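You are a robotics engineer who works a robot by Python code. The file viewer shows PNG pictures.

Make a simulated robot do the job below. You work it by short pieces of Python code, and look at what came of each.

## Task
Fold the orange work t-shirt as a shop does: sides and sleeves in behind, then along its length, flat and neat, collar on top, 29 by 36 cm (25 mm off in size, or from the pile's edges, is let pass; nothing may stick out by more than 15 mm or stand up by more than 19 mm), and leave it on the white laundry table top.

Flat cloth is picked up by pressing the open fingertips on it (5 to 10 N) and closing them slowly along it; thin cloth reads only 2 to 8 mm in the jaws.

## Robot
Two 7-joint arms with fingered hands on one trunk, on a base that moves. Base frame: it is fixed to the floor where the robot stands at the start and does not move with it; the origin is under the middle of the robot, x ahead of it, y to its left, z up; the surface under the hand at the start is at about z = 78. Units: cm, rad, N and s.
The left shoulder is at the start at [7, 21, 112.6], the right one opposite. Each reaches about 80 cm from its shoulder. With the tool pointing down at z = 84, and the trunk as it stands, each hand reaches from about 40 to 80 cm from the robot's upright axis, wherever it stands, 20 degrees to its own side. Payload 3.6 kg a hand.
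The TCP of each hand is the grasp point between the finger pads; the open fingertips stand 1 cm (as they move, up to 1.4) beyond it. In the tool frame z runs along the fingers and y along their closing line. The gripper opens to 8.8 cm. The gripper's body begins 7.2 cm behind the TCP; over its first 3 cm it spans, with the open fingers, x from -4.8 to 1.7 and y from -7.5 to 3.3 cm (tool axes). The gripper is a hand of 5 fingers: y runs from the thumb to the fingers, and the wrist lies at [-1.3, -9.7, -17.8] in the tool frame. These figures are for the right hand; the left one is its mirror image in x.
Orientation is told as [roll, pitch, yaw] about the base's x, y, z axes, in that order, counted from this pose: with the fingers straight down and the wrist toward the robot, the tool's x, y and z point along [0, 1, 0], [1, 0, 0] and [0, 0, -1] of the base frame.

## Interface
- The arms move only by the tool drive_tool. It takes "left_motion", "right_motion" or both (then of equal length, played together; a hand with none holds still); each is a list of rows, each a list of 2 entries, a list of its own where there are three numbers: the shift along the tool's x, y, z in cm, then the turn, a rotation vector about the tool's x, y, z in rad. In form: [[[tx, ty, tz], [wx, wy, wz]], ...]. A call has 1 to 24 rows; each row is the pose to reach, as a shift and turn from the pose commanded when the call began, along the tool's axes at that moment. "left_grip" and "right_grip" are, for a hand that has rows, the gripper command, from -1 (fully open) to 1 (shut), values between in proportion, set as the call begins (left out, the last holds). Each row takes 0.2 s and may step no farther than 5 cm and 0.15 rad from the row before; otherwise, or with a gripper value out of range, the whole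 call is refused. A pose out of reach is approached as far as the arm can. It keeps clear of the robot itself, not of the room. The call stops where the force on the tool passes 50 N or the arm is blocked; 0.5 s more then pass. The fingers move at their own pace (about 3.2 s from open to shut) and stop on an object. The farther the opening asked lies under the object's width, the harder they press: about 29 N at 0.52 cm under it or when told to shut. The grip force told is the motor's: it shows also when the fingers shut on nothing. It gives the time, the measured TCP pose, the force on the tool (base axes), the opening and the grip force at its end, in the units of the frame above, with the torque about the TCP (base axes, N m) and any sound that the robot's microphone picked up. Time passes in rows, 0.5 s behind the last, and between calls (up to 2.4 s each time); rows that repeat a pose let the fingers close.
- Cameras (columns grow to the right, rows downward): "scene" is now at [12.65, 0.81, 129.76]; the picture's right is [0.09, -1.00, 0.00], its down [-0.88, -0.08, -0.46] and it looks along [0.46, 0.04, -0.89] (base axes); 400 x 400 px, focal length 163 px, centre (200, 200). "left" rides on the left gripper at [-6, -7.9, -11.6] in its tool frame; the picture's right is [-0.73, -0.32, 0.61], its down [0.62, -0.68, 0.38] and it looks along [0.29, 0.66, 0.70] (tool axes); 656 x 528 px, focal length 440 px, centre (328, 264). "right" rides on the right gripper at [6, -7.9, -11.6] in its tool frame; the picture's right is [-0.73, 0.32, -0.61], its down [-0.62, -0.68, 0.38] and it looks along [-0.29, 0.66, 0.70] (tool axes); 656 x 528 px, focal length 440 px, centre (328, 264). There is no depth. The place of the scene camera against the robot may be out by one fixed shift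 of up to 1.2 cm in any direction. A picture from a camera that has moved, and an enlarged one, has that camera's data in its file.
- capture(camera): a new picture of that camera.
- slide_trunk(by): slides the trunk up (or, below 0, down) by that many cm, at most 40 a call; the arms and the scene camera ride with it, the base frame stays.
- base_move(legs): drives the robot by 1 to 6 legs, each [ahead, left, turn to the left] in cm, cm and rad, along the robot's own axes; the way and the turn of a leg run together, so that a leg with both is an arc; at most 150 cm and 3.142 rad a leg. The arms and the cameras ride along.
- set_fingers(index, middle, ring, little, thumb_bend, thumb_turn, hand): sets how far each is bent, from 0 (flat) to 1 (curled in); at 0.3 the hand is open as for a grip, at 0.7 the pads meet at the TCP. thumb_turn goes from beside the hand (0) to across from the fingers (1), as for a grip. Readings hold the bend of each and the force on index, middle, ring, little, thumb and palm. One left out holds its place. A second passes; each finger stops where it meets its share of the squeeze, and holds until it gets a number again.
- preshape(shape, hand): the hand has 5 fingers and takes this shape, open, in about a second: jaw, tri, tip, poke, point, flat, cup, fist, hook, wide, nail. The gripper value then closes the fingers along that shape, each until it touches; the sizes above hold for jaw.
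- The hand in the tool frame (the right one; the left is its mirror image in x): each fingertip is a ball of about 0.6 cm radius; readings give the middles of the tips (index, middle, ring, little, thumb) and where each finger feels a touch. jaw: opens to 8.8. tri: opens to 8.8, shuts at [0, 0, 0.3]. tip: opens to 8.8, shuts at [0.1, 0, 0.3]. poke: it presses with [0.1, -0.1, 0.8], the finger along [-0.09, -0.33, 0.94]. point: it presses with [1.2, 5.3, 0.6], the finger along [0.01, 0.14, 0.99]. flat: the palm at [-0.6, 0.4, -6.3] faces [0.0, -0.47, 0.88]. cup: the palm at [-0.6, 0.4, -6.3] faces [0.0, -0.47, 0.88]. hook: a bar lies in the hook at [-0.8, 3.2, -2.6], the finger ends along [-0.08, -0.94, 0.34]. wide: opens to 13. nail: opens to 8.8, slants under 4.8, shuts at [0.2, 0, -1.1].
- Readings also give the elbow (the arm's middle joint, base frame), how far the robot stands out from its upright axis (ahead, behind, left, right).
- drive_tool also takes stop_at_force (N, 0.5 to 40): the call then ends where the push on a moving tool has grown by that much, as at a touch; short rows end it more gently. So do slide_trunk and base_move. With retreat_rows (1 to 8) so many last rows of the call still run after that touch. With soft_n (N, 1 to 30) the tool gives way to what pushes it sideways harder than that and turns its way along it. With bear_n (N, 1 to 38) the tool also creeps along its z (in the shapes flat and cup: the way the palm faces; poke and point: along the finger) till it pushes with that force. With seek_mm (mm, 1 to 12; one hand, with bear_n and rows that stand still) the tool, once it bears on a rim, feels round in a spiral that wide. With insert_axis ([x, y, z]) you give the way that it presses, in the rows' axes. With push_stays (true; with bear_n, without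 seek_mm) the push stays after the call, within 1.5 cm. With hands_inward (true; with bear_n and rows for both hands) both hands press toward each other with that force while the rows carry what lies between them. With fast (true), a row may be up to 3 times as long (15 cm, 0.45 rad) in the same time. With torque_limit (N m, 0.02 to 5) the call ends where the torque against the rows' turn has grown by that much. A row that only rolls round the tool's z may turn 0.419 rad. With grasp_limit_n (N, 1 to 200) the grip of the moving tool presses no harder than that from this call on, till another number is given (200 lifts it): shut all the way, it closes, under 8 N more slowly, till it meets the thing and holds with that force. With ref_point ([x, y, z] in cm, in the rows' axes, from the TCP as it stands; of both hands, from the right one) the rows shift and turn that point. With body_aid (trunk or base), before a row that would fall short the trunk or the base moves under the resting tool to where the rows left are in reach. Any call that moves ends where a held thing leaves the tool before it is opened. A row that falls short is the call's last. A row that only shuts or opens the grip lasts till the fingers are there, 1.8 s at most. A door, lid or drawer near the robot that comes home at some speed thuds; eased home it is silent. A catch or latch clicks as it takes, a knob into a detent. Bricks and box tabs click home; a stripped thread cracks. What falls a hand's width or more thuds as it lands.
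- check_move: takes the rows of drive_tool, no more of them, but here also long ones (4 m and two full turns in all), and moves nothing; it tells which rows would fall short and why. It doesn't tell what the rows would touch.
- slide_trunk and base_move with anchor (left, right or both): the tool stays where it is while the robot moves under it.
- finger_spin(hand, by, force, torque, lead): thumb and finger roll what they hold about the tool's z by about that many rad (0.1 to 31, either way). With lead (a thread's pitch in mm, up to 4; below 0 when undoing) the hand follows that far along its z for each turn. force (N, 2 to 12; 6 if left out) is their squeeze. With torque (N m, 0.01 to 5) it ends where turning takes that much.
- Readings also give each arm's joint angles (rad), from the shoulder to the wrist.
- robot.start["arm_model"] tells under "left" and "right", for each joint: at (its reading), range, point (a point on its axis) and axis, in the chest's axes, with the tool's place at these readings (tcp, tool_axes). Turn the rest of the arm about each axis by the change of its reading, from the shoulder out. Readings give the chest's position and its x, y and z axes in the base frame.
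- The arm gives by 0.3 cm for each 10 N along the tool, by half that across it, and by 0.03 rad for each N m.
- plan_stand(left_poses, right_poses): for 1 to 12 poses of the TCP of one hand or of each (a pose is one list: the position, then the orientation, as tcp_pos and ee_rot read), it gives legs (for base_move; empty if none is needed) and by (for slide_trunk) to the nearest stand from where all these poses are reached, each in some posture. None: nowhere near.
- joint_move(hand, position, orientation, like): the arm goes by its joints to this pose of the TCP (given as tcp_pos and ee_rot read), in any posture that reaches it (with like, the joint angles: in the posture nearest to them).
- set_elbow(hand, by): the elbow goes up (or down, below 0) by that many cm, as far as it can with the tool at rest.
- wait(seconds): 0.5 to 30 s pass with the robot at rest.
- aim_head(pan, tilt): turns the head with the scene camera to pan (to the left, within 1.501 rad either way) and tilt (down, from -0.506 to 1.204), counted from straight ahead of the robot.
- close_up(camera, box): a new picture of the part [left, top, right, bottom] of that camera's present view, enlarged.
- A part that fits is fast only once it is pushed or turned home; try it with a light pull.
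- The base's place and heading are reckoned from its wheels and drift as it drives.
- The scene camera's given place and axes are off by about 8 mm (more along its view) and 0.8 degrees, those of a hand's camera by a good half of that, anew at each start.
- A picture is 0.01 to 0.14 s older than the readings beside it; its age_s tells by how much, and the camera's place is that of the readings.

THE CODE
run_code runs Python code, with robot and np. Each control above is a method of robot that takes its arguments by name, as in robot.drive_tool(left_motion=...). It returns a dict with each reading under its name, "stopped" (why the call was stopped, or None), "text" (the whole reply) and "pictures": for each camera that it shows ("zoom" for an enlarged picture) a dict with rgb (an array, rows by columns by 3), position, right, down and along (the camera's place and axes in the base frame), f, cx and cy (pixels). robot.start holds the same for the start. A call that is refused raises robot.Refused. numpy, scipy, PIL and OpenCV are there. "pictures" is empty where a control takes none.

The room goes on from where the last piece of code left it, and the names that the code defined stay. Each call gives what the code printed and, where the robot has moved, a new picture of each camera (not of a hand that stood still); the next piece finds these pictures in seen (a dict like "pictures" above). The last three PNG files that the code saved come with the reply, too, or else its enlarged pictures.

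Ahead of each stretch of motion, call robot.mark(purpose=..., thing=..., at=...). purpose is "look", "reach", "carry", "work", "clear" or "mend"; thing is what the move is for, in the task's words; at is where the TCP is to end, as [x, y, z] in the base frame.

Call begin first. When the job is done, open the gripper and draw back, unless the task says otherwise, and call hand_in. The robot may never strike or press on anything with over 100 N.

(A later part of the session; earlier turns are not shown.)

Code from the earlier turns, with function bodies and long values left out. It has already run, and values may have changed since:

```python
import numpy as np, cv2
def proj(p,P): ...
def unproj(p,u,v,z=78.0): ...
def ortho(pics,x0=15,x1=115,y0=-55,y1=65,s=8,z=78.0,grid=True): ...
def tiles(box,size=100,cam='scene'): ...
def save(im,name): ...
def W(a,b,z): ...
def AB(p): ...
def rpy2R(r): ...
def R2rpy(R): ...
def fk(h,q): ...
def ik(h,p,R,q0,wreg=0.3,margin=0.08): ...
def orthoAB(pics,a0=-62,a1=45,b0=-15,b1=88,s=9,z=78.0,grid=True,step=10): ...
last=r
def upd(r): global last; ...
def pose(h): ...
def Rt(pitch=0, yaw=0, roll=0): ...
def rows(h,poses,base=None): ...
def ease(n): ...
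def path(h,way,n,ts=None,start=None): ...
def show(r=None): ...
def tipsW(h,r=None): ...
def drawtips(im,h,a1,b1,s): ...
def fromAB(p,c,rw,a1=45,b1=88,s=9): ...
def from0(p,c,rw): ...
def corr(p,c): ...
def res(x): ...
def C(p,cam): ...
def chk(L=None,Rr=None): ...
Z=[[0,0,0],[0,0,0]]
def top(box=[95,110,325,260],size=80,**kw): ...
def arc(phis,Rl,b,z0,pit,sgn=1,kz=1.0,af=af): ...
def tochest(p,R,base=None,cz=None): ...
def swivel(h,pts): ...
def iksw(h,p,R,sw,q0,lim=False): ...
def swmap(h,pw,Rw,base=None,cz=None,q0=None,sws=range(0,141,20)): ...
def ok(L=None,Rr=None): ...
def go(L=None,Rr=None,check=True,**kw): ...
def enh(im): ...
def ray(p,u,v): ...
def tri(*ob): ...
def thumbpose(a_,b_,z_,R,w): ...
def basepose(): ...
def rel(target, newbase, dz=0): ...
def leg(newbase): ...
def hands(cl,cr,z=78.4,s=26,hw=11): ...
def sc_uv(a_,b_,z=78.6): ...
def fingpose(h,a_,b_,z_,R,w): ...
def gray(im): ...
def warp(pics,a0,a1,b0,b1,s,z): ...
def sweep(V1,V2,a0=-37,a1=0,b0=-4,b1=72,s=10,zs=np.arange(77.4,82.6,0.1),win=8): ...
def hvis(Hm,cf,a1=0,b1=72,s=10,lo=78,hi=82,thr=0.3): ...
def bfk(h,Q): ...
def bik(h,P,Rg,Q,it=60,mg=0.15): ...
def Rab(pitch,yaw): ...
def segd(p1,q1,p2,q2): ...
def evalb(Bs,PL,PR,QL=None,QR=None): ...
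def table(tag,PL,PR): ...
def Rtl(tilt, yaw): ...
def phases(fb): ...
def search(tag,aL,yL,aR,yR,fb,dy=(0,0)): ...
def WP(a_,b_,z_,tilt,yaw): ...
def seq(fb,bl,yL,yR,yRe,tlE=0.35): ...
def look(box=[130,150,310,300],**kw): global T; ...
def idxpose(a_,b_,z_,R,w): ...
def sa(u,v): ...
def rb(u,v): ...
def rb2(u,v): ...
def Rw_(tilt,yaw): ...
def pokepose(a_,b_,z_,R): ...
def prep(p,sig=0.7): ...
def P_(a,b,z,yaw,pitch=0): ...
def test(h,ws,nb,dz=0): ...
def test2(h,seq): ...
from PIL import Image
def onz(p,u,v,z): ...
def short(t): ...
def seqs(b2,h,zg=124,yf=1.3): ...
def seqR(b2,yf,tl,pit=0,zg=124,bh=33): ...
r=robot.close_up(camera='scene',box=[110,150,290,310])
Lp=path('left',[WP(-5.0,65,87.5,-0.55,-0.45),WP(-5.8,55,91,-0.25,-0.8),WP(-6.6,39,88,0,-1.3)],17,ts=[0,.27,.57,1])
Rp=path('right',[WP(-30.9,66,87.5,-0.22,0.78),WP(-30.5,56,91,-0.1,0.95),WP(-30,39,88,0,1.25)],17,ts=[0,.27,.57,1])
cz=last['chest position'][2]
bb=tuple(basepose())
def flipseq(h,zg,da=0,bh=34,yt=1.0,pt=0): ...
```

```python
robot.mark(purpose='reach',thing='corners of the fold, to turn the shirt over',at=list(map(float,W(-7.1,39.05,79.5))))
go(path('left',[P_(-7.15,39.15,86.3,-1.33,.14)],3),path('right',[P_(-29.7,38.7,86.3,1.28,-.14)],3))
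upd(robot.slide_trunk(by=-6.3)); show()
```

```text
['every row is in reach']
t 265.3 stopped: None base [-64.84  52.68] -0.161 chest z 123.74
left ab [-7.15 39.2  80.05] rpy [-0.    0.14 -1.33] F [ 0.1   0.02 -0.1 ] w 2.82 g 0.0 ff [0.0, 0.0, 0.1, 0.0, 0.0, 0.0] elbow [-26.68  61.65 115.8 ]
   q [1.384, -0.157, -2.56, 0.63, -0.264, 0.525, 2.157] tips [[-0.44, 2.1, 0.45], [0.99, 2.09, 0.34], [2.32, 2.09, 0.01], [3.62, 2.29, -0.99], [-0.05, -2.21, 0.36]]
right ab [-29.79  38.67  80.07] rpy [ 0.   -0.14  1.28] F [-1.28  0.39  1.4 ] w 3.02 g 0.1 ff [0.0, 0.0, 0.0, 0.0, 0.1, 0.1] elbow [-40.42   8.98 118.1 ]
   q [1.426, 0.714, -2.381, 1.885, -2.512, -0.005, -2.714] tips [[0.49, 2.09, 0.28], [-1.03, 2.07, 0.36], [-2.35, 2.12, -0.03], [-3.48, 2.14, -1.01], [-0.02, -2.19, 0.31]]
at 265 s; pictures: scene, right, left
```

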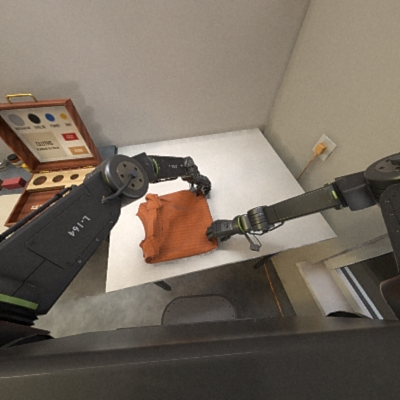

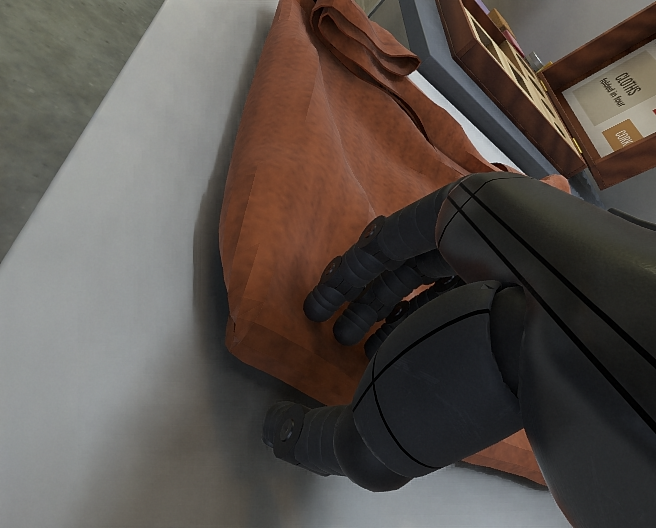

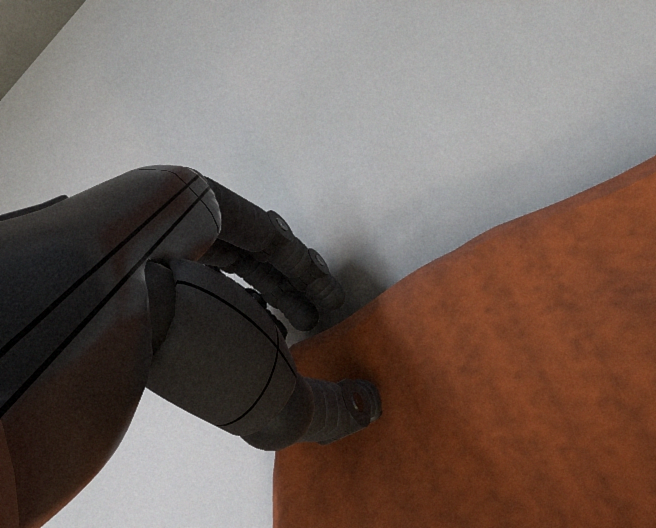

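```python
robot.mark(purpose='work',thing='pinch the corners of the fold',at=list(map(float,W(-7.1,39.15,79.5))))
upd(robot.drive_tool(left_motion=[Z]*7,right_motion=[Z]*7,bear_n=6)); show()
hands((-8,42),(-28,42),z=79.4,s=32,hw=8)
```

```text
t 267.1 stopped: None base [-64.84  52.68] -0.161 chest z 123.75
left ab [-7.18 39.25 79.37] rpy [-0.    0.15 -1.33] F [ 0.16 -0.38  4.6 ] w 2.9 g 0.1 ff [0.0, 0.0, 0.1, 0.0, 0.1, 0.0] elbow [-27.04  61.39 114.8 ]
   q [1.349, -0.168, -2.559, 0.576, -0.267, 0.546, 2.145] tips [[-0.44, 2.1, 0.45], [0.99, 2.09, 0.34], [2.32, 2.09, 0.01], [3.62, 2.29, -0.99], [-0.07, -2.18, 0.28]]
right ab [-29.83  38.79  79.62] rpy [ 0.   -0.14  1.28] F [-1.1  -0.08  3.1 ] w 2.89 g 0.2 ff [0.1, 0.0, 0.1, 0.1, 0.0, 0.0] elbow [-40.34   9.1  117.7 ]
   q [1.407, 0.709, -2.372, 1.869, -2.513, -0.007, -2.719] tips [[0.5, 2.0, 0.37], [-0.89, 2.14, 0.3], [-2.35, 2.12, -0.03], [-3.48, 2.14, -1.01], [-0.02, -2.19, 0.31]]
["left joints allow a turn about the tool's z of: [0.0, -0.175]", "right joints allow a turn about the tool's z of: [0.698, -0.175]"]
at 267 s; pictures: scene, right, left, h.png
```

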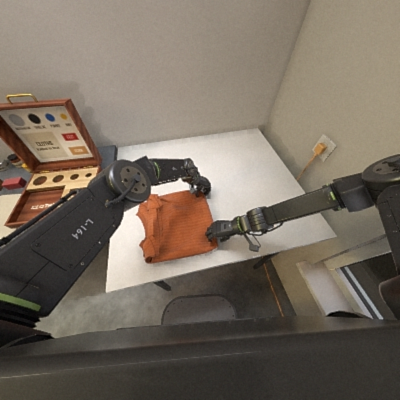

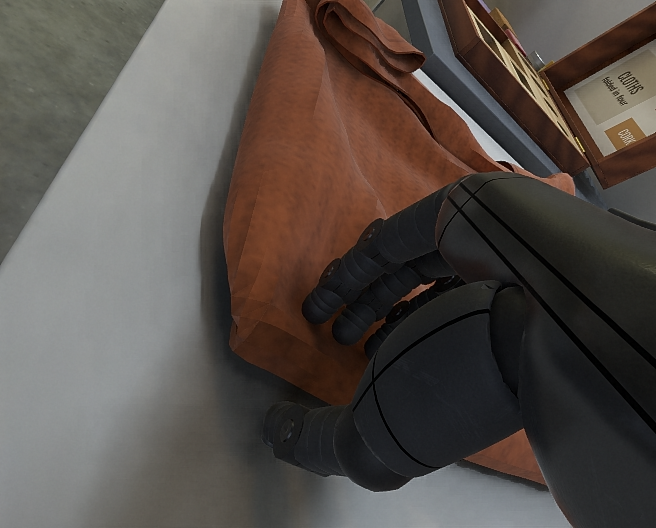

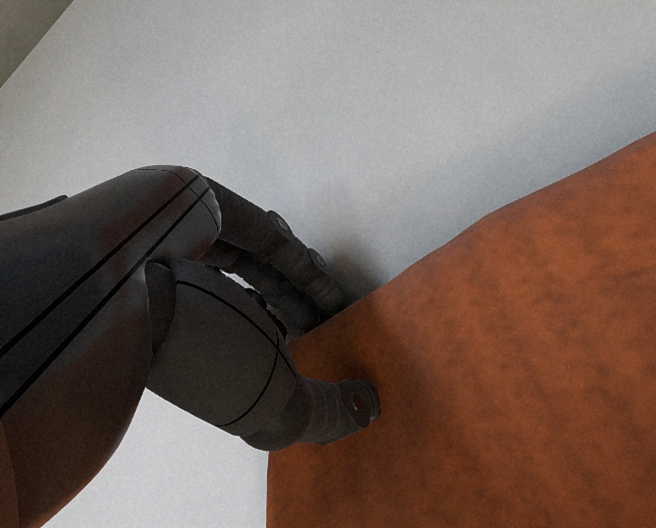

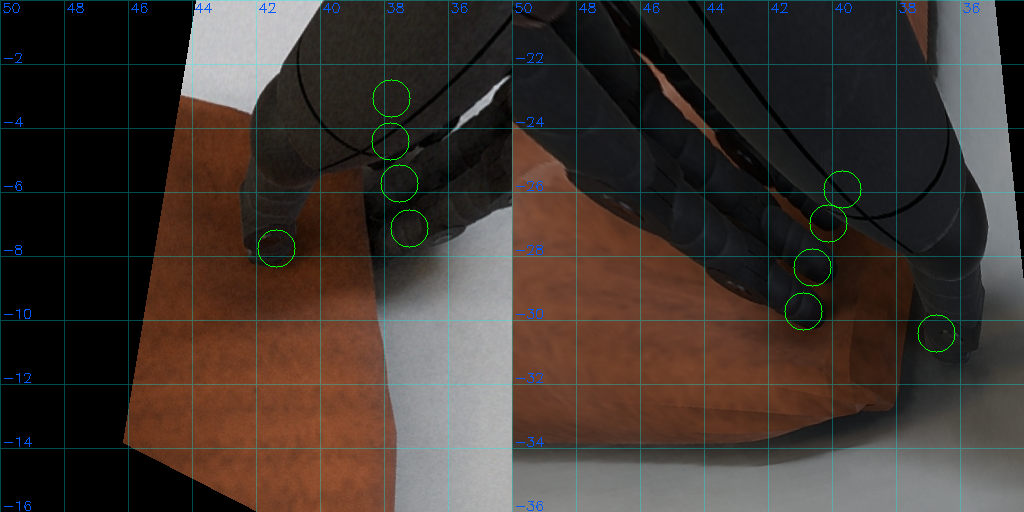

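```python
p,R=pose('right'); q=AB(p)
rr=rows('right',path('right',[P_(q[0],q[1],q[2]-0.17,1.28,-.21)],2)); rr=rr+[rr[-1]]*2
upd(robot.drive_tool(left_motion=[Z]*4,right_motion=rr,bear_n=6)); show()
upd(robot.drive_tool(left_motion=[Z]*8,right_motion=[Z]*8,left_grip=1,right_grip=1,bear_n=5,grasp_limit_n=10)); show()
```

```text
t 268.7 stopped: None base [-64.84  52.68] -0.161 chest z 123.75
left ab [-7.21 39.3  79.31] rpy [ 0.    0.15 -1.33] F [ 1.17 -0.31  7.2 ] w 3.09 g 0.1 ff [0.0, 0.0, 0.0, 0.0, 0.0, 0.1] elbow [-27.14  61.37 114.7 ]
   q [1.344, -0.169, -2.557, 0.567, -0.267, 0.55, 2.142] tips [[-0.53, 2.14, 0.35], [0.99, 2.09, 0.34], [2.32, 2.09, 0.01], [3.62, 2.29, -0.99], [-0.07, -2.18, 0.28]]
right ab [-29.85  38.7   79.47] rpy [ 0.   -0.21  1.28] F [-1.91 -0.72  5.9 ] w 3.06 g 0.0 ff [0.1, 0.0, 0.0, 0.1, 3.4, 0.0] elbow [-41.26   8.54 116.8 ]
   q [1.365, 0.738, -2.347, 1.84, -2.536, -0.089, -2.744] tips [[0.48, 2.07, 0.27], [-0.89, 2.14, 0.3], [-2.35, 2.12, -0.03], [-3.48, 2.14, -1.01], [-0.02, -2.19, 0.31]]
["left joints allow a turn about the tool's z of: [0.0, -0.175]", "right joints allow a turn about the tool's z of: [0.873, -0.349]"]
t 272.4 stopped: None base [-64.84  52.68] -0.161 chest z 123.75
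left ab [-7.24 39.29 79.43] rpy [-0.    0.15 -1.33] F [-1.43  0.67  5.6 ] w 0.0 g 9.8 ff [0.0, 0.1, 0.0, 0.0, 0.0, 0.0] elbow [-27.04  61.39 114.8 ]
   q [1.351, -0.168, -2.557, 0.578, -0.267, 0.546, 2.145] tips [[-0.15, -0.25, 0.18], [0.98, -0.02, 0.49], [2.31, -0.12, -0.03], [3.65, 0.14, -1.02], [0.08, -1.67, 0.31]]
right ab [-29.79  38.81  79.55] rpy [ 0.   -0.21  1.28] F [-0.25  1.48  5.5 ] w 0.0 g 10.5 ff [0.0, 0.0, 0.1, 0.0, 0.0, 0.1] elbow [-41.26   8.54 116.8 ]
   q [1.365, 0.74, -2.346, 1.84, -2.536, -0.091, -2.744] tips [[0.8, 0.2, 0.38], [-1.05, 0.44, 0.27], [-2.33, -0.09, 0.09], [-3.56, -0.03, -1.03], [-0.1, 0.24, 0.23]]
["left joints allow a turn about the tool's z of: [0.0, -0.175]", "right joints allow a turn about the tool's z of: [0.873, -0.349]"]
at 272 s; pictures: scene, right, left
```

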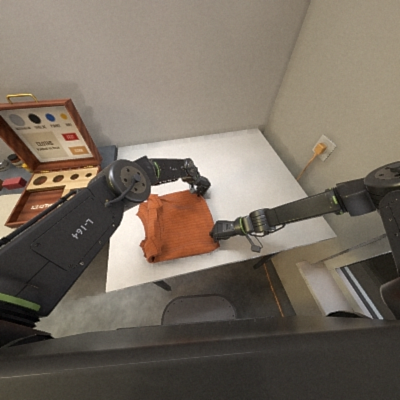

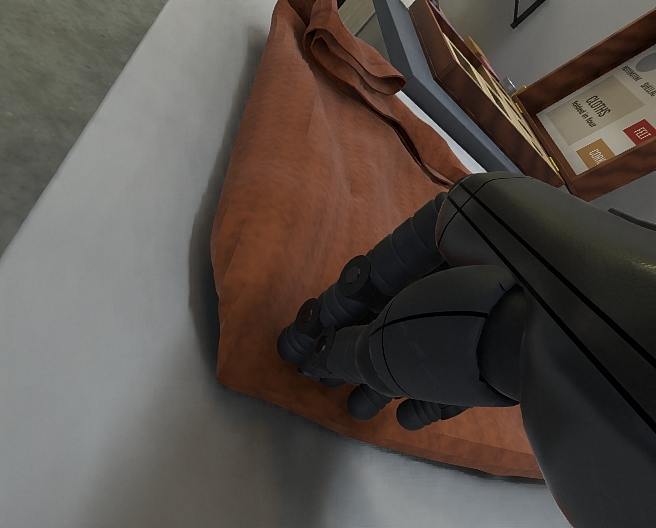

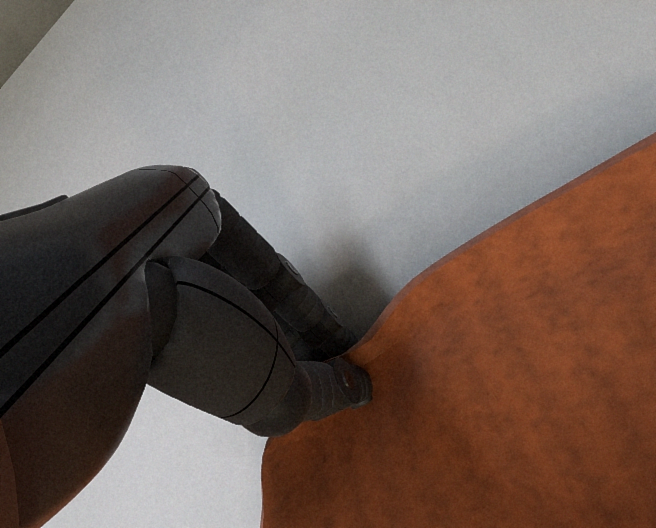

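```python
r=robot.close_up(camera='left',box=[250,260,450,420]); a_=enh(r['pictures']['zoom']['rgb'])
r=robot.close_up(camera='right',box=[200,280,450,480]); b_=enh(r['pictures']['zoom']['rgb'])
save(np.hstack([a_,b_[:a_.shape[0]]]) if a_.shape[0]<=b_.shape[0] else np.hstack([a_[:b_.shape[0]],b_]),'l.png')
r=robot.close_up(camera='scene',box=[175,170,235,260]); im=Image.fromarray(r['pictures']['zoom']['rgb']); im.resize((im.width*2,im.height*2),Image.BICUBIC).save('z.png')
```

```text
at 275 s; pictures: l.png, z.png
```

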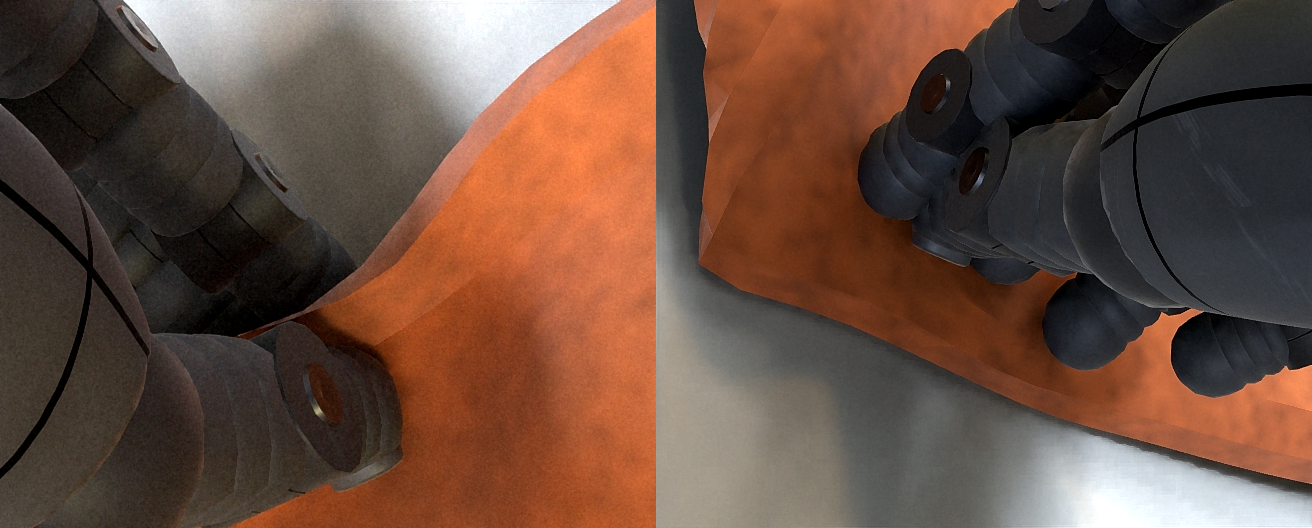

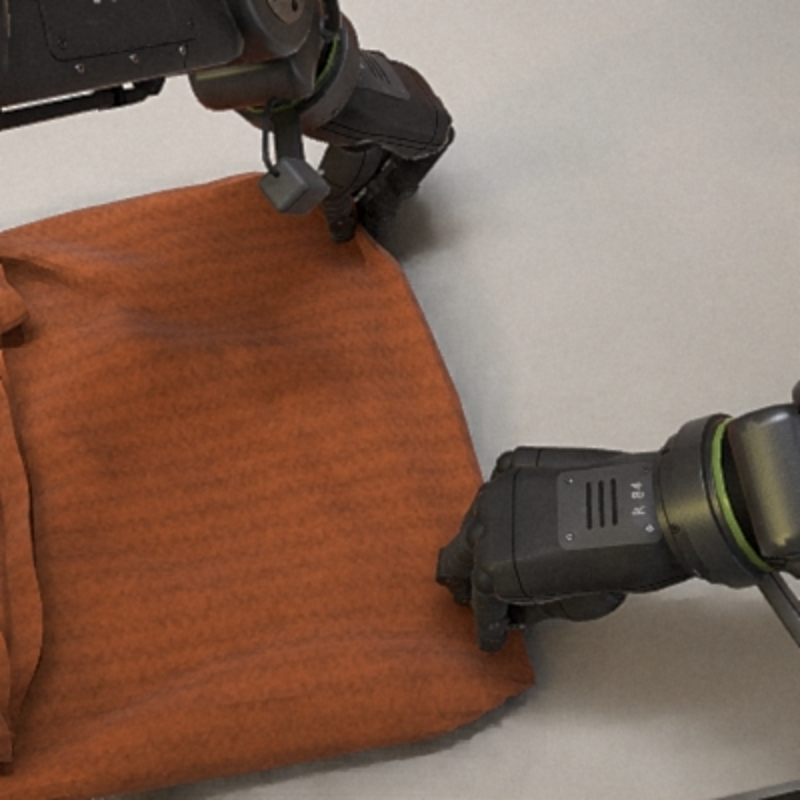

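```python
robot.mark(purpose='mend',thing='pinch the near corner of the fold anew',at=list(map(float,W(-29.8,36.5,84))))
go(Rr=path('right',[P_(-29.8,38.7,82.6,1.28,-.25)],3))
go(Rr=path('right',[P_(-29.8,36.8,84.2,1.28,-.45)],4),right_grip=1-3.2/4.4); show()
look([110,150,290,310],b0=25,b1=82,s=16,z=80)
hands((-8,42),(-28,40),z=79.6,s=32,hw=8)
```

```text
['every row is in reach']
['every row is in reach']
t 278.5 stopped: None base [-64.84  52.68] -0.161 chest z 123.75
left ab [-7.22 39.27 79.43] rpy [-0.    0.15 -1.33] F [-1.56  0.86  5.6 ] w 0.0 g 9.7 ff [0.0, 0.0, 0.0, 0.0, 0.1, 0.0] elbow [-27.04  61.39 114.8 ]
   q [1.351, -0.166, -2.557, 0.578, -0.267, 0.546, 2.145] tips [[-0.15, -0.25, 0.18], [0.98, -0.02, 0.49], [2.31, -0.12, -0.03], [3.65, 0.14, -1.02], [0.08, -1.67, 0.31]]
right ab [-29.8   36.78  84.22] rpy [ 0.   -0.45  1.28] F [-2.07  0.26  0.6 ] w 3.37 g 0.1 ff [0.1, 0.0, 0.0, 0.0, 0.0, 0.0] elbow [-44.61   5.55 118.5 ]
   q [1.417, 0.89, -2.377, 1.864, -2.578, -0.38, -2.754] tips [[0.56, 2.21, 0.28], [-0.92, 2.21, 0.27], [-2.29, 2.26, -0.02], [-3.63, 2.43, -0.94], [-0.02, -2.38, 0.23]]
["right joints allow a turn about the tool's z of: [0.349, -0.524]"]
at 278 s; pictures: scene, right, o.png, h.png
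```

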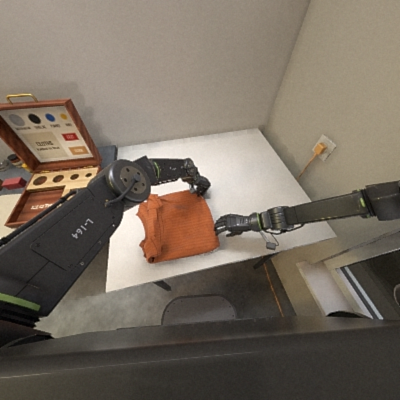

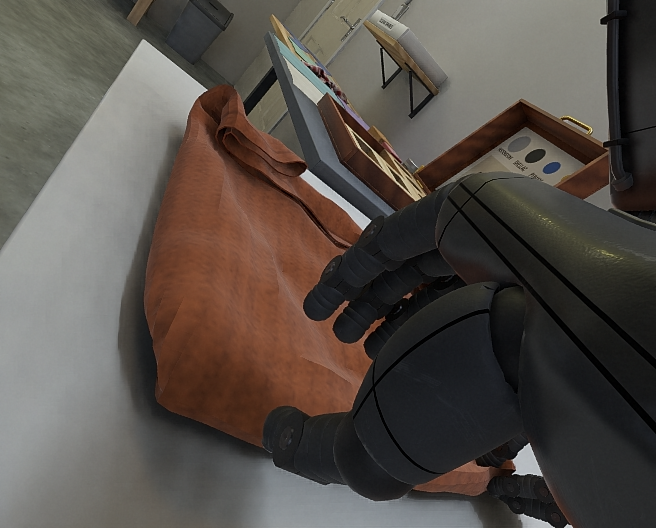

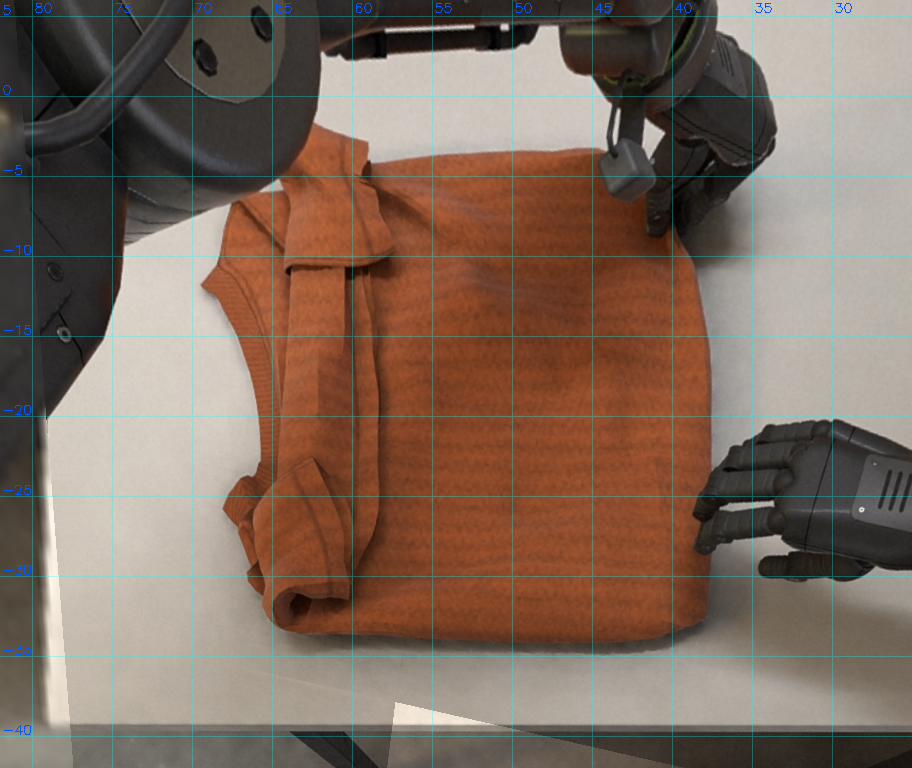

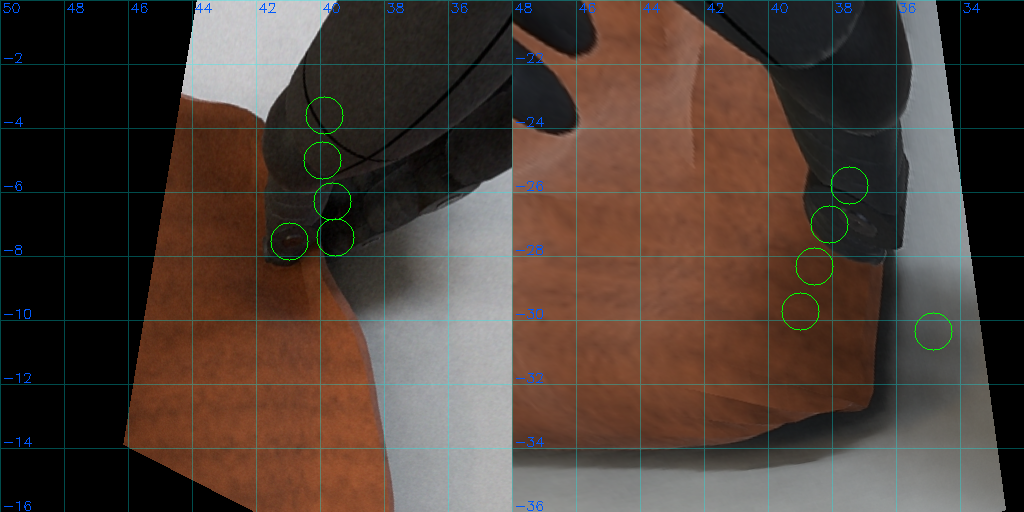

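```python
Rg=Rt(-.55,1.28)
def tpose(a,b,z,R,ty): return (W(a,b,z)-R@np.array([0,ty,0.3]),R)
g0=tpose(-30.2,36.35,78.95,Rg,-2.05); print(AB(g0[0]))
mid=(g0[0]+W(0,-0.6,2.0)-W(0,0,0),Rg)
robot.mark(purpose='mend',thing='pinch the near corner of the fold anew',at=list(map(float,g0[0])))
go(Rr=path('right',[mid,g0],6),right_grip=1-2.7/4.4)
dn=Rg.T@np.array([0,0,-0.7]); 
upd(robot.drive_tool(right_motion=[[list(map(float,dn*k/3)),[0,0,0]] for k in (1,2,3)],stop_at_force=3)); show(); print(AB(tipsW('right')[4]),AB(tipsW('right')[0]))
```

```text
[-29.74  37.87  80.28]
['every row is in reach']
t 281.4 stopped: stopped in row 3 (right hand): the force on the tool changed by as much as was asked; the commanded pose now lies on the row's line, as far along as the tool got base [-64.83  52.68] -0.161 chest z 123.74
left ab [-7.21 39.24 79.53] rpy [-0.    0.15 -1.33] F [-1.   -0.07  2.2 ] w 0.0 g 10.5 ff [0.0, 0.0, 0.0, 0.1, 0.0, 0.1] elbow [-26.96  61.51 115.  ]
   q [1.358, -0.164, -2.557, 0.59, -0.267, 0.541, 2.149] tips [[-0.15, -0.25, 0.18], [0.98, -0.02, 0.49], [2.31, -0.12, -0.03], [3.65, 0.14, -1.02], [0.08, -1.67, 0.31]]
right ab [-29.73  37.92  79.95] rpy [-0.   -0.55  1.28] F [-1.76  0.82  2.7 ] w 2.7 g 0.1 ff [0.1, 0.1, 0.0, 0.1, 1.4, 0.0] elbow [-44.66   7.06 113.6 ]
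   q [1.183, 0.831, -2.253, 1.674, -2.546, -0.534, -2.864] tips [[0.57, 1.87, 0.3], [-0.87, 1.98, 0.35], [-2.3, 2.02, -0.06], [-3.62, 2.14, -1.0], [0.0, -1.91, 0.25]]
["right joints allow a turn about the tool's z of: [0.524, -0.698]", "stopped in row 3 (right hand): the force on the tool changed by as much as was asked; the commanded pose now lies on the row's line, as far along as the tool got"]
[-30.16  36.49  78.74] [-29.76  39.76  80.67]
at 281 s; pictures: scene, right
```

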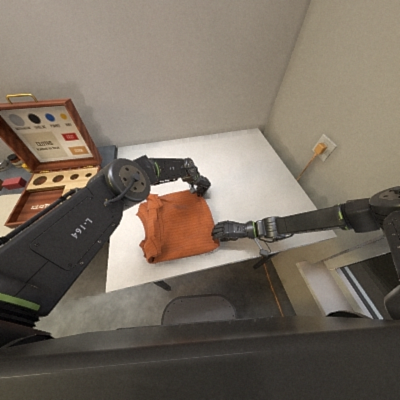

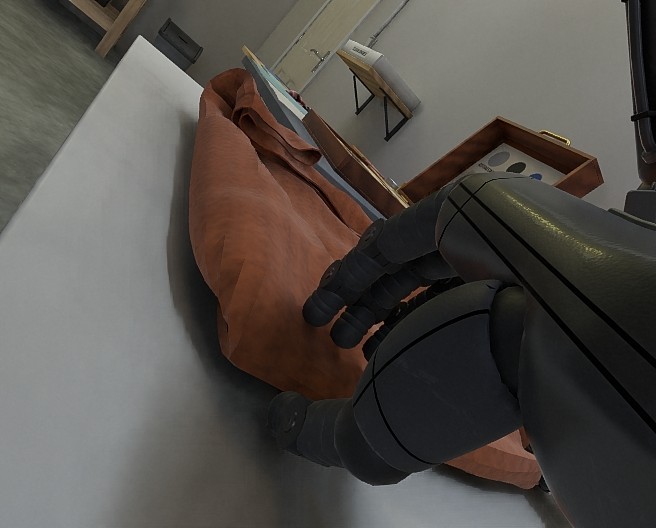

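```python
p,R=pose('right'); dn=R.T@np.array([0,0,-0.68])
rr=[[list(map(float,dn*f)),[0,0,0]] for f in (.4,.7,.9,1,1,1,1)]
upd(robot.drive_tool(right_motion=rr,right_grip=1,grasp_limit_n=10)); show(); print(AB(tipsW('right')[4]),AB(tipsW('right')[0]))
r=robot.close_up(camera='right',box=[200,280,450,480]); save(enh(r['pictures']['zoom']['rgb']),'l.png')
```

```text
t 285.7 stopped: None base [-64.84  52.68] -0.161 chest z 123.74
left ab [-7.22 39.24 79.52] rpy [-0.    0.15 -1.33] F [-1.18 -0.2   2.2 ] w 0.0 g 10.0 ff [0.0, 0.0, 0.0, 0.0, 0.1, 0.0] elbow [-26.96  61.51 115.  ]
   q [1.356, -0.164, -2.557, 0.588, -0.267, 0.541, 2.147] tips [[-0.15, -0.25, 0.18], [0.98, -0.02, 0.49], [2.31, -0.12, -0.03], [3.65, 0.14, -1.02], [0.08, -1.67, 0.31]]
right ab [-29.7   37.83  79.35] rpy [-0.   -0.55  1.28] F [-1.99 -0.23  5.4 ] w 0.0 g 9.8 ff [0.1, 0.1, 0.0, 0.1, 0.8, 0.1] elbow [-44.6    7.27 113.2 ]
   q [1.166, 0.82, -2.25, 1.648, -2.546, -0.546, -2.868] tips [[0.34, 0.29, 0.44], [-0.87, -0.19, 0.32], [-2.32, -0.16, 0.12], [-3.65, 0.08, -0.96], [-0.08, -0.58, 0.28]]
["right joints allow a turn about the tool's z of: [0.524, -0.698]"]
[-29.72  37.48  78.81] [-29.89  38.39  79.13]
at 286 s; pictures: scene, right, l.png
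```

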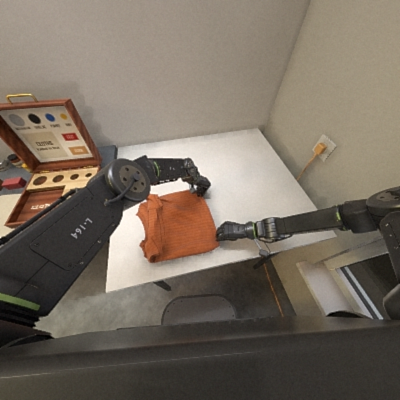

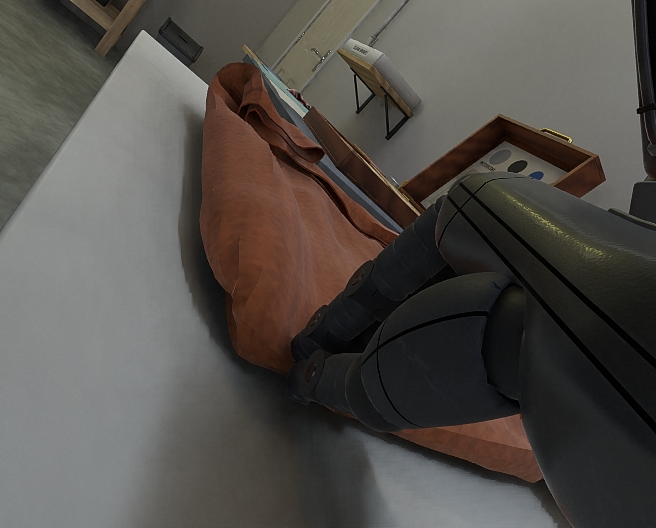

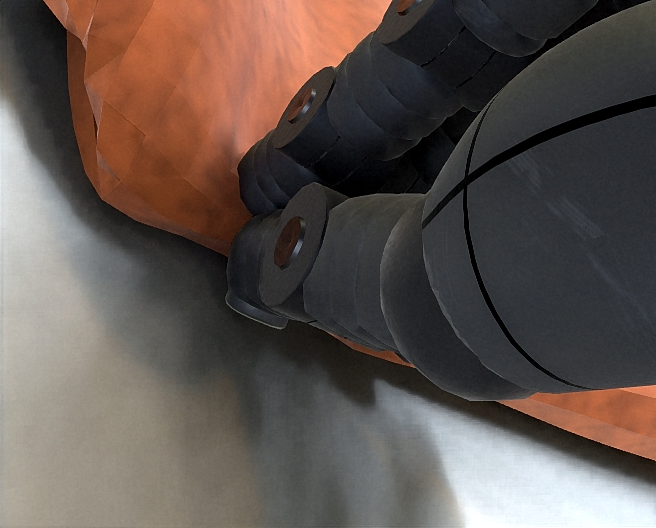

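```python
robot.mark(purpose='work',thing='lift the folded shirt by its fold',at=list(map(float,W(-7.1,39.3,82.8))))
go(path('left',[P_(-7.1,39.3,82.8,-1.33,.1)],4),path('right',[P_(-29.8,38.2,82.8,1.28,-.4)],4)); show()
r=robot.close_up(camera='scene',box=[165,170,245,270]); im=Image.fromarray(r['pictures']['zoom']['rgb']); im.resize((im.width*2,im.height*2),Image.BICUBIC).save('z.png')
```

```text
['every row is in reach']
t 287.4 stopped: None base [-64.84  52.68] -0.161 chest z 123.82
left ab [-7.08 39.36 82.71] rpy [-0.    0.1  -1.33] F [-0.53  0.72 -1.  ] w 0.0 g 9.7 ff [0.0, 0.1, 0.0, 0.0, 0.0, 0.0] elbow [-25.23  63.92 118.5 ]
   q [1.468, -0.068, -2.456, 0.808, -0.396, 0.463, 2.227] tips [[-0.15, -0.25, 0.18], [1.0, -0.11, 0.38], [2.31, -0.15, 0.03], [3.65, 0.14, -1.02], [0.18, -1.55, 0.25]]
right ab [-29.76  38.22  82.63] rpy [ 0.   -0.4   1.28] F [-1.79  0.41  0.8 ] w 0.0 g 2.8 ff [0.1, 0.0, 0.1, 0.1, 0.0, 0.0] elbow [-43.84   6.39 117.3 ]
   q [1.358, 0.848, -2.327, 1.854, -2.559, -0.297, -2.78] tips [[0.47, 0.37, 0.4], [-1.02, 0.16, 0.34], [-2.36, 0.36, 0.15], [-3.61, 0.47, -1.0], [-0.01, -0.35, 0.14]]
["left joints allow a turn about the tool's z of: [0.175, -0.175]", "right joints allow a turn about the tool's z of: [0.349, -0.524]"]
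at 287 s; pictures: scene, right, left, z.png
```

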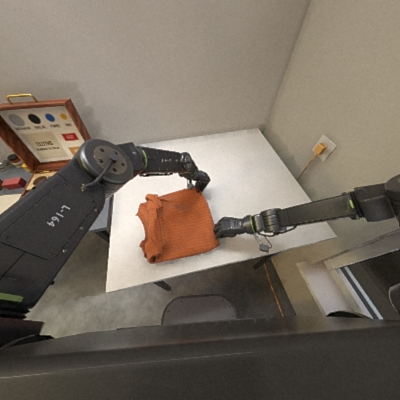

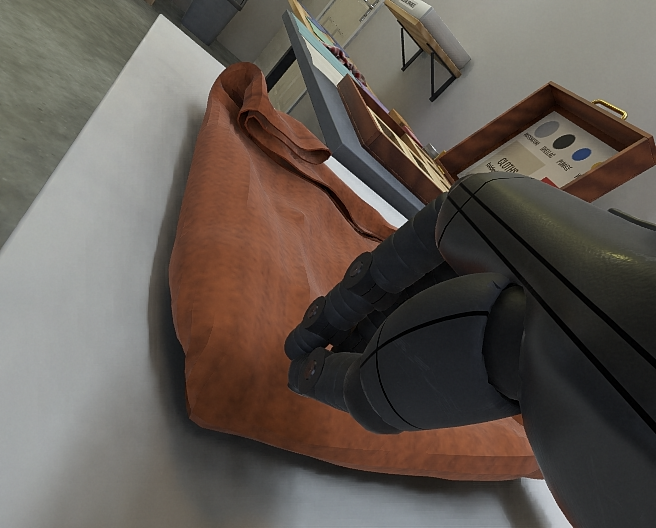

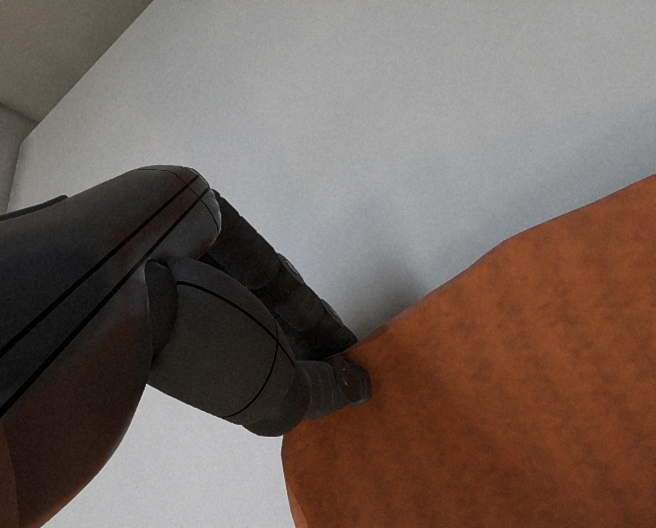

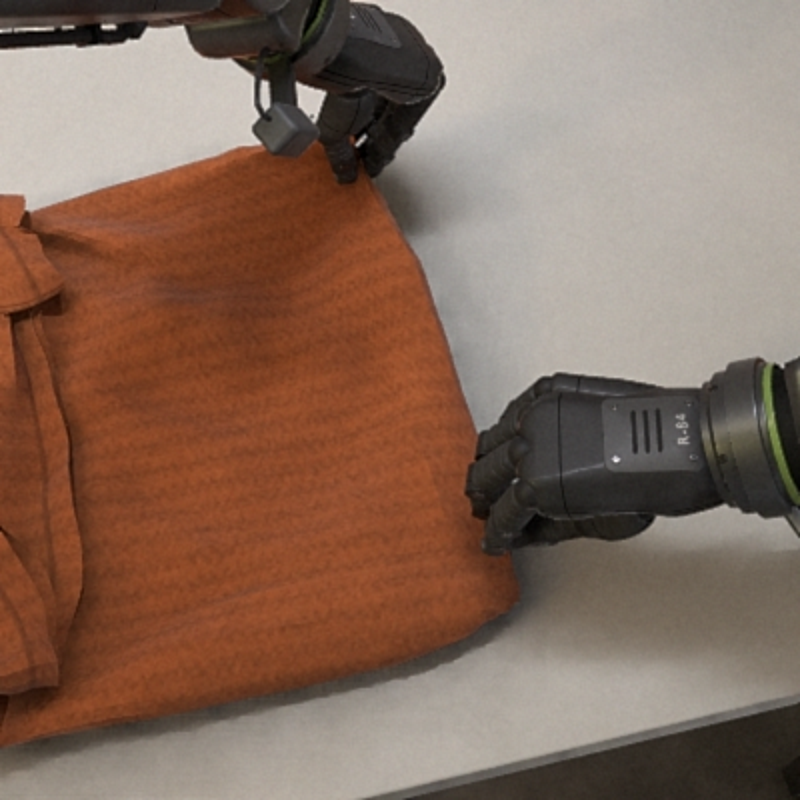

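```python
look([110,150,290,310],b0=25,b1=82,s=16,z=80)
r=robot.close_up(camera='scene',box=[190,215,240,265]); S1=C(r['pictures']['zoom'],'scene'); Image.fromarray(S1['rgb']).resize((800,800),Image.BICUBIC).save('z.png')
Rc_=C(robot.capture(camera='right')['pictures']['right'],'right')
print(AB(Rc_['position']))
Ts=top([110,150,290,310],67)
```

```text
[-38.57  29.02  90.44]
at 290 s; pictures: o.png, z.png
```

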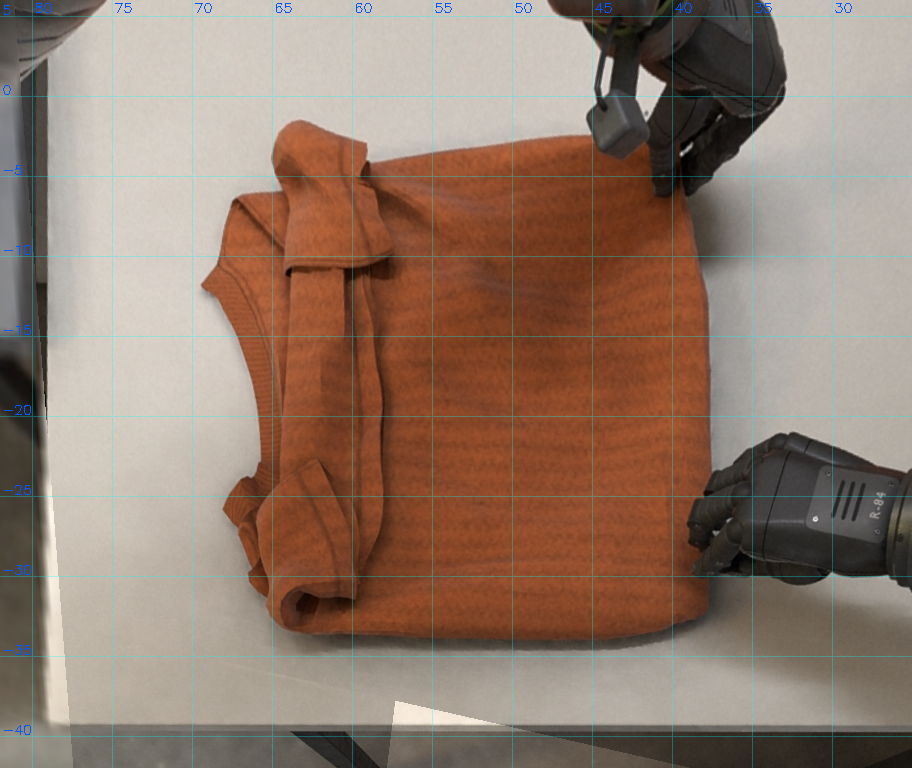

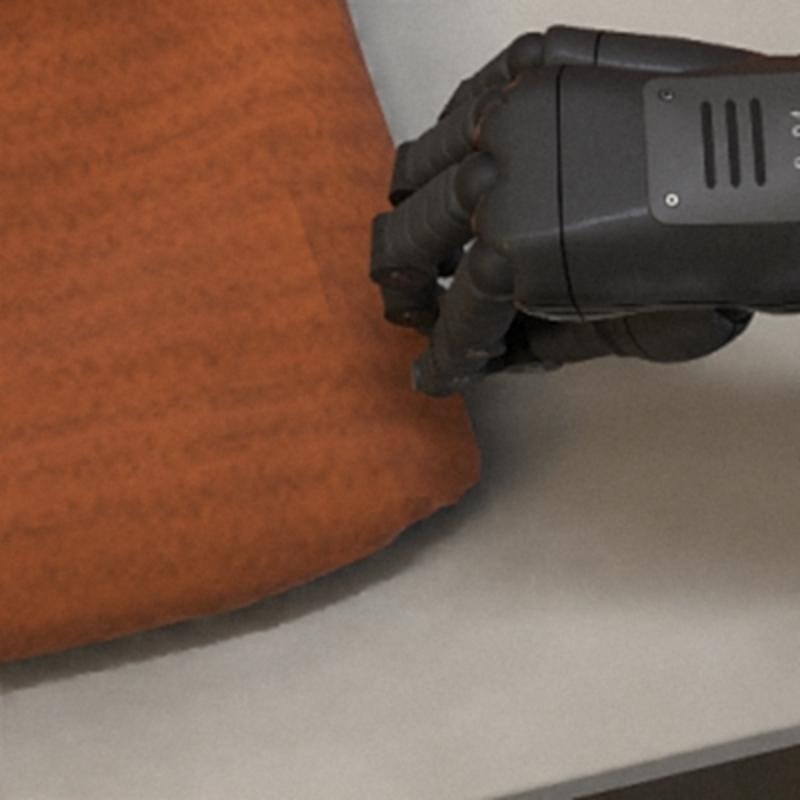

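```python
zs=np.arange(77.6,84,0.1)
Hm,cf=sweep(Ts,[Rc_],a0=-37,a1=0,b0=30,b1=72,s=16,zs=zs,win=8)
save(hvis(Hm,cf,a1=0,b1=72,s=16,hi=83),'hm.png')
for a_ in (-32,-30,-28): print(a_,[ (b_,round(Hm[int(-a_*16),int((72-b_)*16)]-78,1),round(float(cf[int(-a_*16),int((72-b_)*16)]),2)) for b_ in (38,38.5,39,40,41,42,44,46)])
```

```text
-32 [(38, np.float64(-0.3), 0.27), (38.5, np.float64(1.6), 0.29), (39, np.float64(1.6), 0.36), (40, np.float64(3.3), 0.44), (41, np.float64(3.9), 0.39), (42, np.float64(3.5), 0.42), (44, np.float64(4.1), 0.34), (46, np.float64(3.1), 0.27)]
-30 [(38, np.float64(-0.2), 0.46), (38.5, np.float64(-0.3), 0.5), (39, np.float64(-0.2), 0.49), (40, np.float64(3.2), 0.44), (41, np.float64(3.2), 0.39), (42, np.float64(3.4), 0.49), (44, np.float64(3.6), 0.42), (46, np.float64(3.7), 0.45)]
-28 [(38, np.float64(1.8), 0.28), (38.5, np.float64(1.4), 0.23), (39, np.float64(1.4), 0.2), (40, np.float64(1.7), 0.0), (41, np.float64(-0.4), 0.16), (42, np.float64(1.0), 0.46), (44, np.float64(0.7), 0.39), (46, np.float64(4.5), 0.46)]
at 290 s; pictures: hm.png
```

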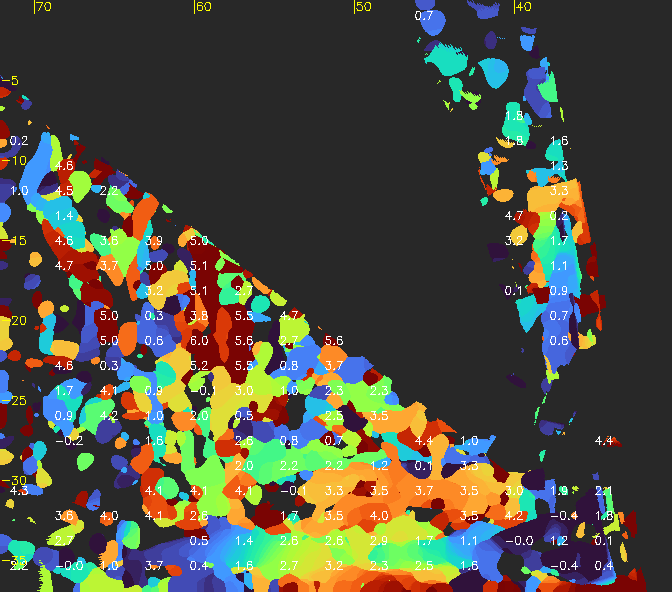

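```python
def ip(b,z,w,phi,a=-29.5,yaw=1.28):
    R=Rt(-phi,yaw); return (W(a,b,z)-R@np.array([0.5,w/2+0.6,0.32]),R)
robot.mark(purpose='mend',thing='pinch the near corner of the fold anew',at=list(map(float,ip(41.7,79.6,3.6,.18)[0])))
go(Rr=path('right',[ip(38.9,83.0,3.6,.2)],5),right_grip=1-3.6/4.4)
go(Rr=path('right',[ip(39.1,81.2,3.6,.19),ip(40.6,80.4,3.6,.18),ip(41.7,79.65,3.6,.18)],8,ts=[0,.35,.7,1]))
show(); print(AB(tipsW('right')[4]),AB(tipsW('right')[0]))
hands((-8,42),(-28,40),z=79.2,s=32,hw=8)
```

```text
['every row is in reach']
['every row is in reach']
t 294.8 stopped: None base [-64.84  52.68] -0.161 chest z 123.82
left ab [-7.11 39.32 82.68] rpy [ 0.    0.1  -1.33] F [ 0.02  0.51 -0.8 ] w 0.0 g 10.5 ff [0.1, 0.1, 0.0, 0.1, 0.1, 0.1] elbow [-25.23  63.92 118.6 ]
   q [1.471, -0.068, -2.461, 0.82, -0.398, 0.449, 2.231] tips [[-0.15, -0.25, 0.18], [1.0, -0.11, 0.38], [2.31, -0.15, 0.03], [3.65, 0.14, -1.02], [0.18, -1.55, 0.25]]
right ab [-29.66  39.28  79.61] rpy [-0.   -0.18  1.28] F [-1.91 -0.11  1.3 ] w 3.67 g 0.0 ff [0.0, 0.1, 0.1, 0.1, 0.0, 0.1] elbow [-40.9   8.8 117. ]
   q [1.368, 0.723, -2.335, 1.855, -2.553, -0.038, -2.712] tips [[0.55, 2.44, 0.41], [-0.86, 2.33, 0.21], [-2.37, 2.37, 0.0], [-3.57, 2.59, -1.01], [0.0, -2.45, 0.23]]
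["right joints allow a turn about the tool's z of: [0.698, -0.349]"]
[-30.33  37.01  78.94] [-29.49  41.81  79.65]
at 295 s; pictures: scene, right, h.png
```

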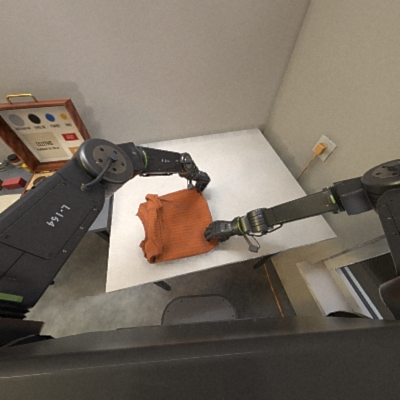

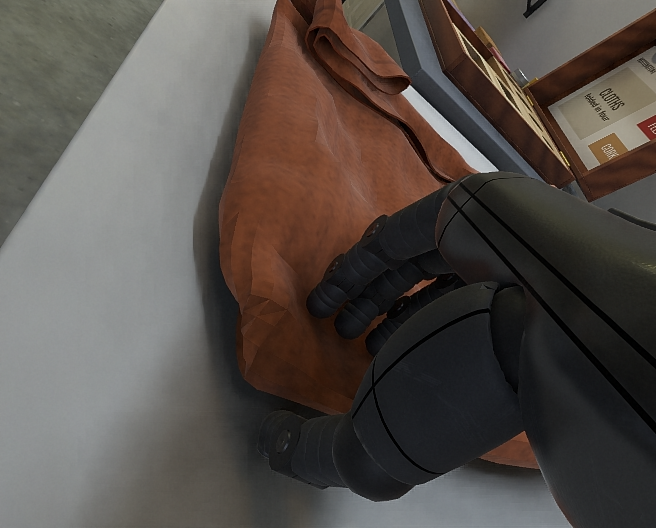

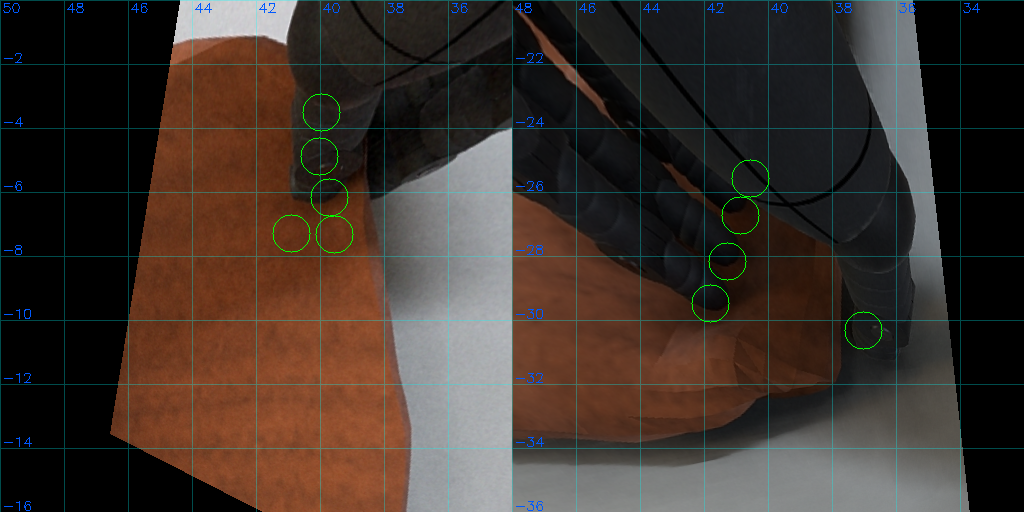

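```python
def phi_(w): return min(0.5,np.arcsin(0.93/(w+1.3)))
go(Rr=[ip(41.8,79.52,3.65,phi_(3.65))]*1,check=False)
ws=[2.7,2.15,1.65,1.4,1.4]
go(Rr=[ip(41.8,79.52,w,phi_(w)) for w in ws],right_grip=1-1.4/4.4,grasp_limit_n=11)
show(); print(AB(tipsW('right')[4]),AB(tipsW('right')[0]))
r=robot.close_up(camera='right',box=[200,280,450,480]); save(enh(r['pictures']['zoom']['rgb']),'l.png')
```

```text
['every row is in reach']
t 297.1 stopped: None base [-64.84  52.68] -0.161 chest z 123.82
left ab [-7.1  39.34 82.69] rpy [ 0.    0.1  -1.33] F [-0.28  0.46 -1.1 ] w 0.0 g 10.0 ff [0.1, 0.1, 0.0, 0.1, 0.1, 0.0] elbow [-25.23  63.92 118.6 ]
   q [1.471, -0.068, -2.461, 0.82, -0.398, 0.449, 2.231] tips [[-0.15, -0.25, 0.18], [1.0, -0.11, 0.38], [2.31, -0.15, 0.03], [3.65, 0.14, -1.02], [0.18, -1.55, 0.25]]
right ab [-29.43  40.33  79.32] rpy [ 0.   -0.35  1.28] F [-1.41 -0.03  3.5 ] w 1.5 g 10.2 ff [0.1, 0.0, 0.1, 0.0, 0.0, 0.0] elbow [-42.74   8.29 114.3 ]
   q [1.232, 0.766, -2.234, 1.772, -2.583, -0.222, -2.775] tips [[0.53, 1.13, 0.2], [-0.97, 1.12, 0.29], [-2.23, 1.01, 0.08], [-3.67, 1.12, -1.02], [0.1, -0.63, 0.01]]
["right joints allow a turn about the tool's z of: [1.047, -0.524]"]
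[-29.69  39.8   79.09] [-29.62  41.57  79.52]
at 297 s; pictures: scene, right, l.png
```

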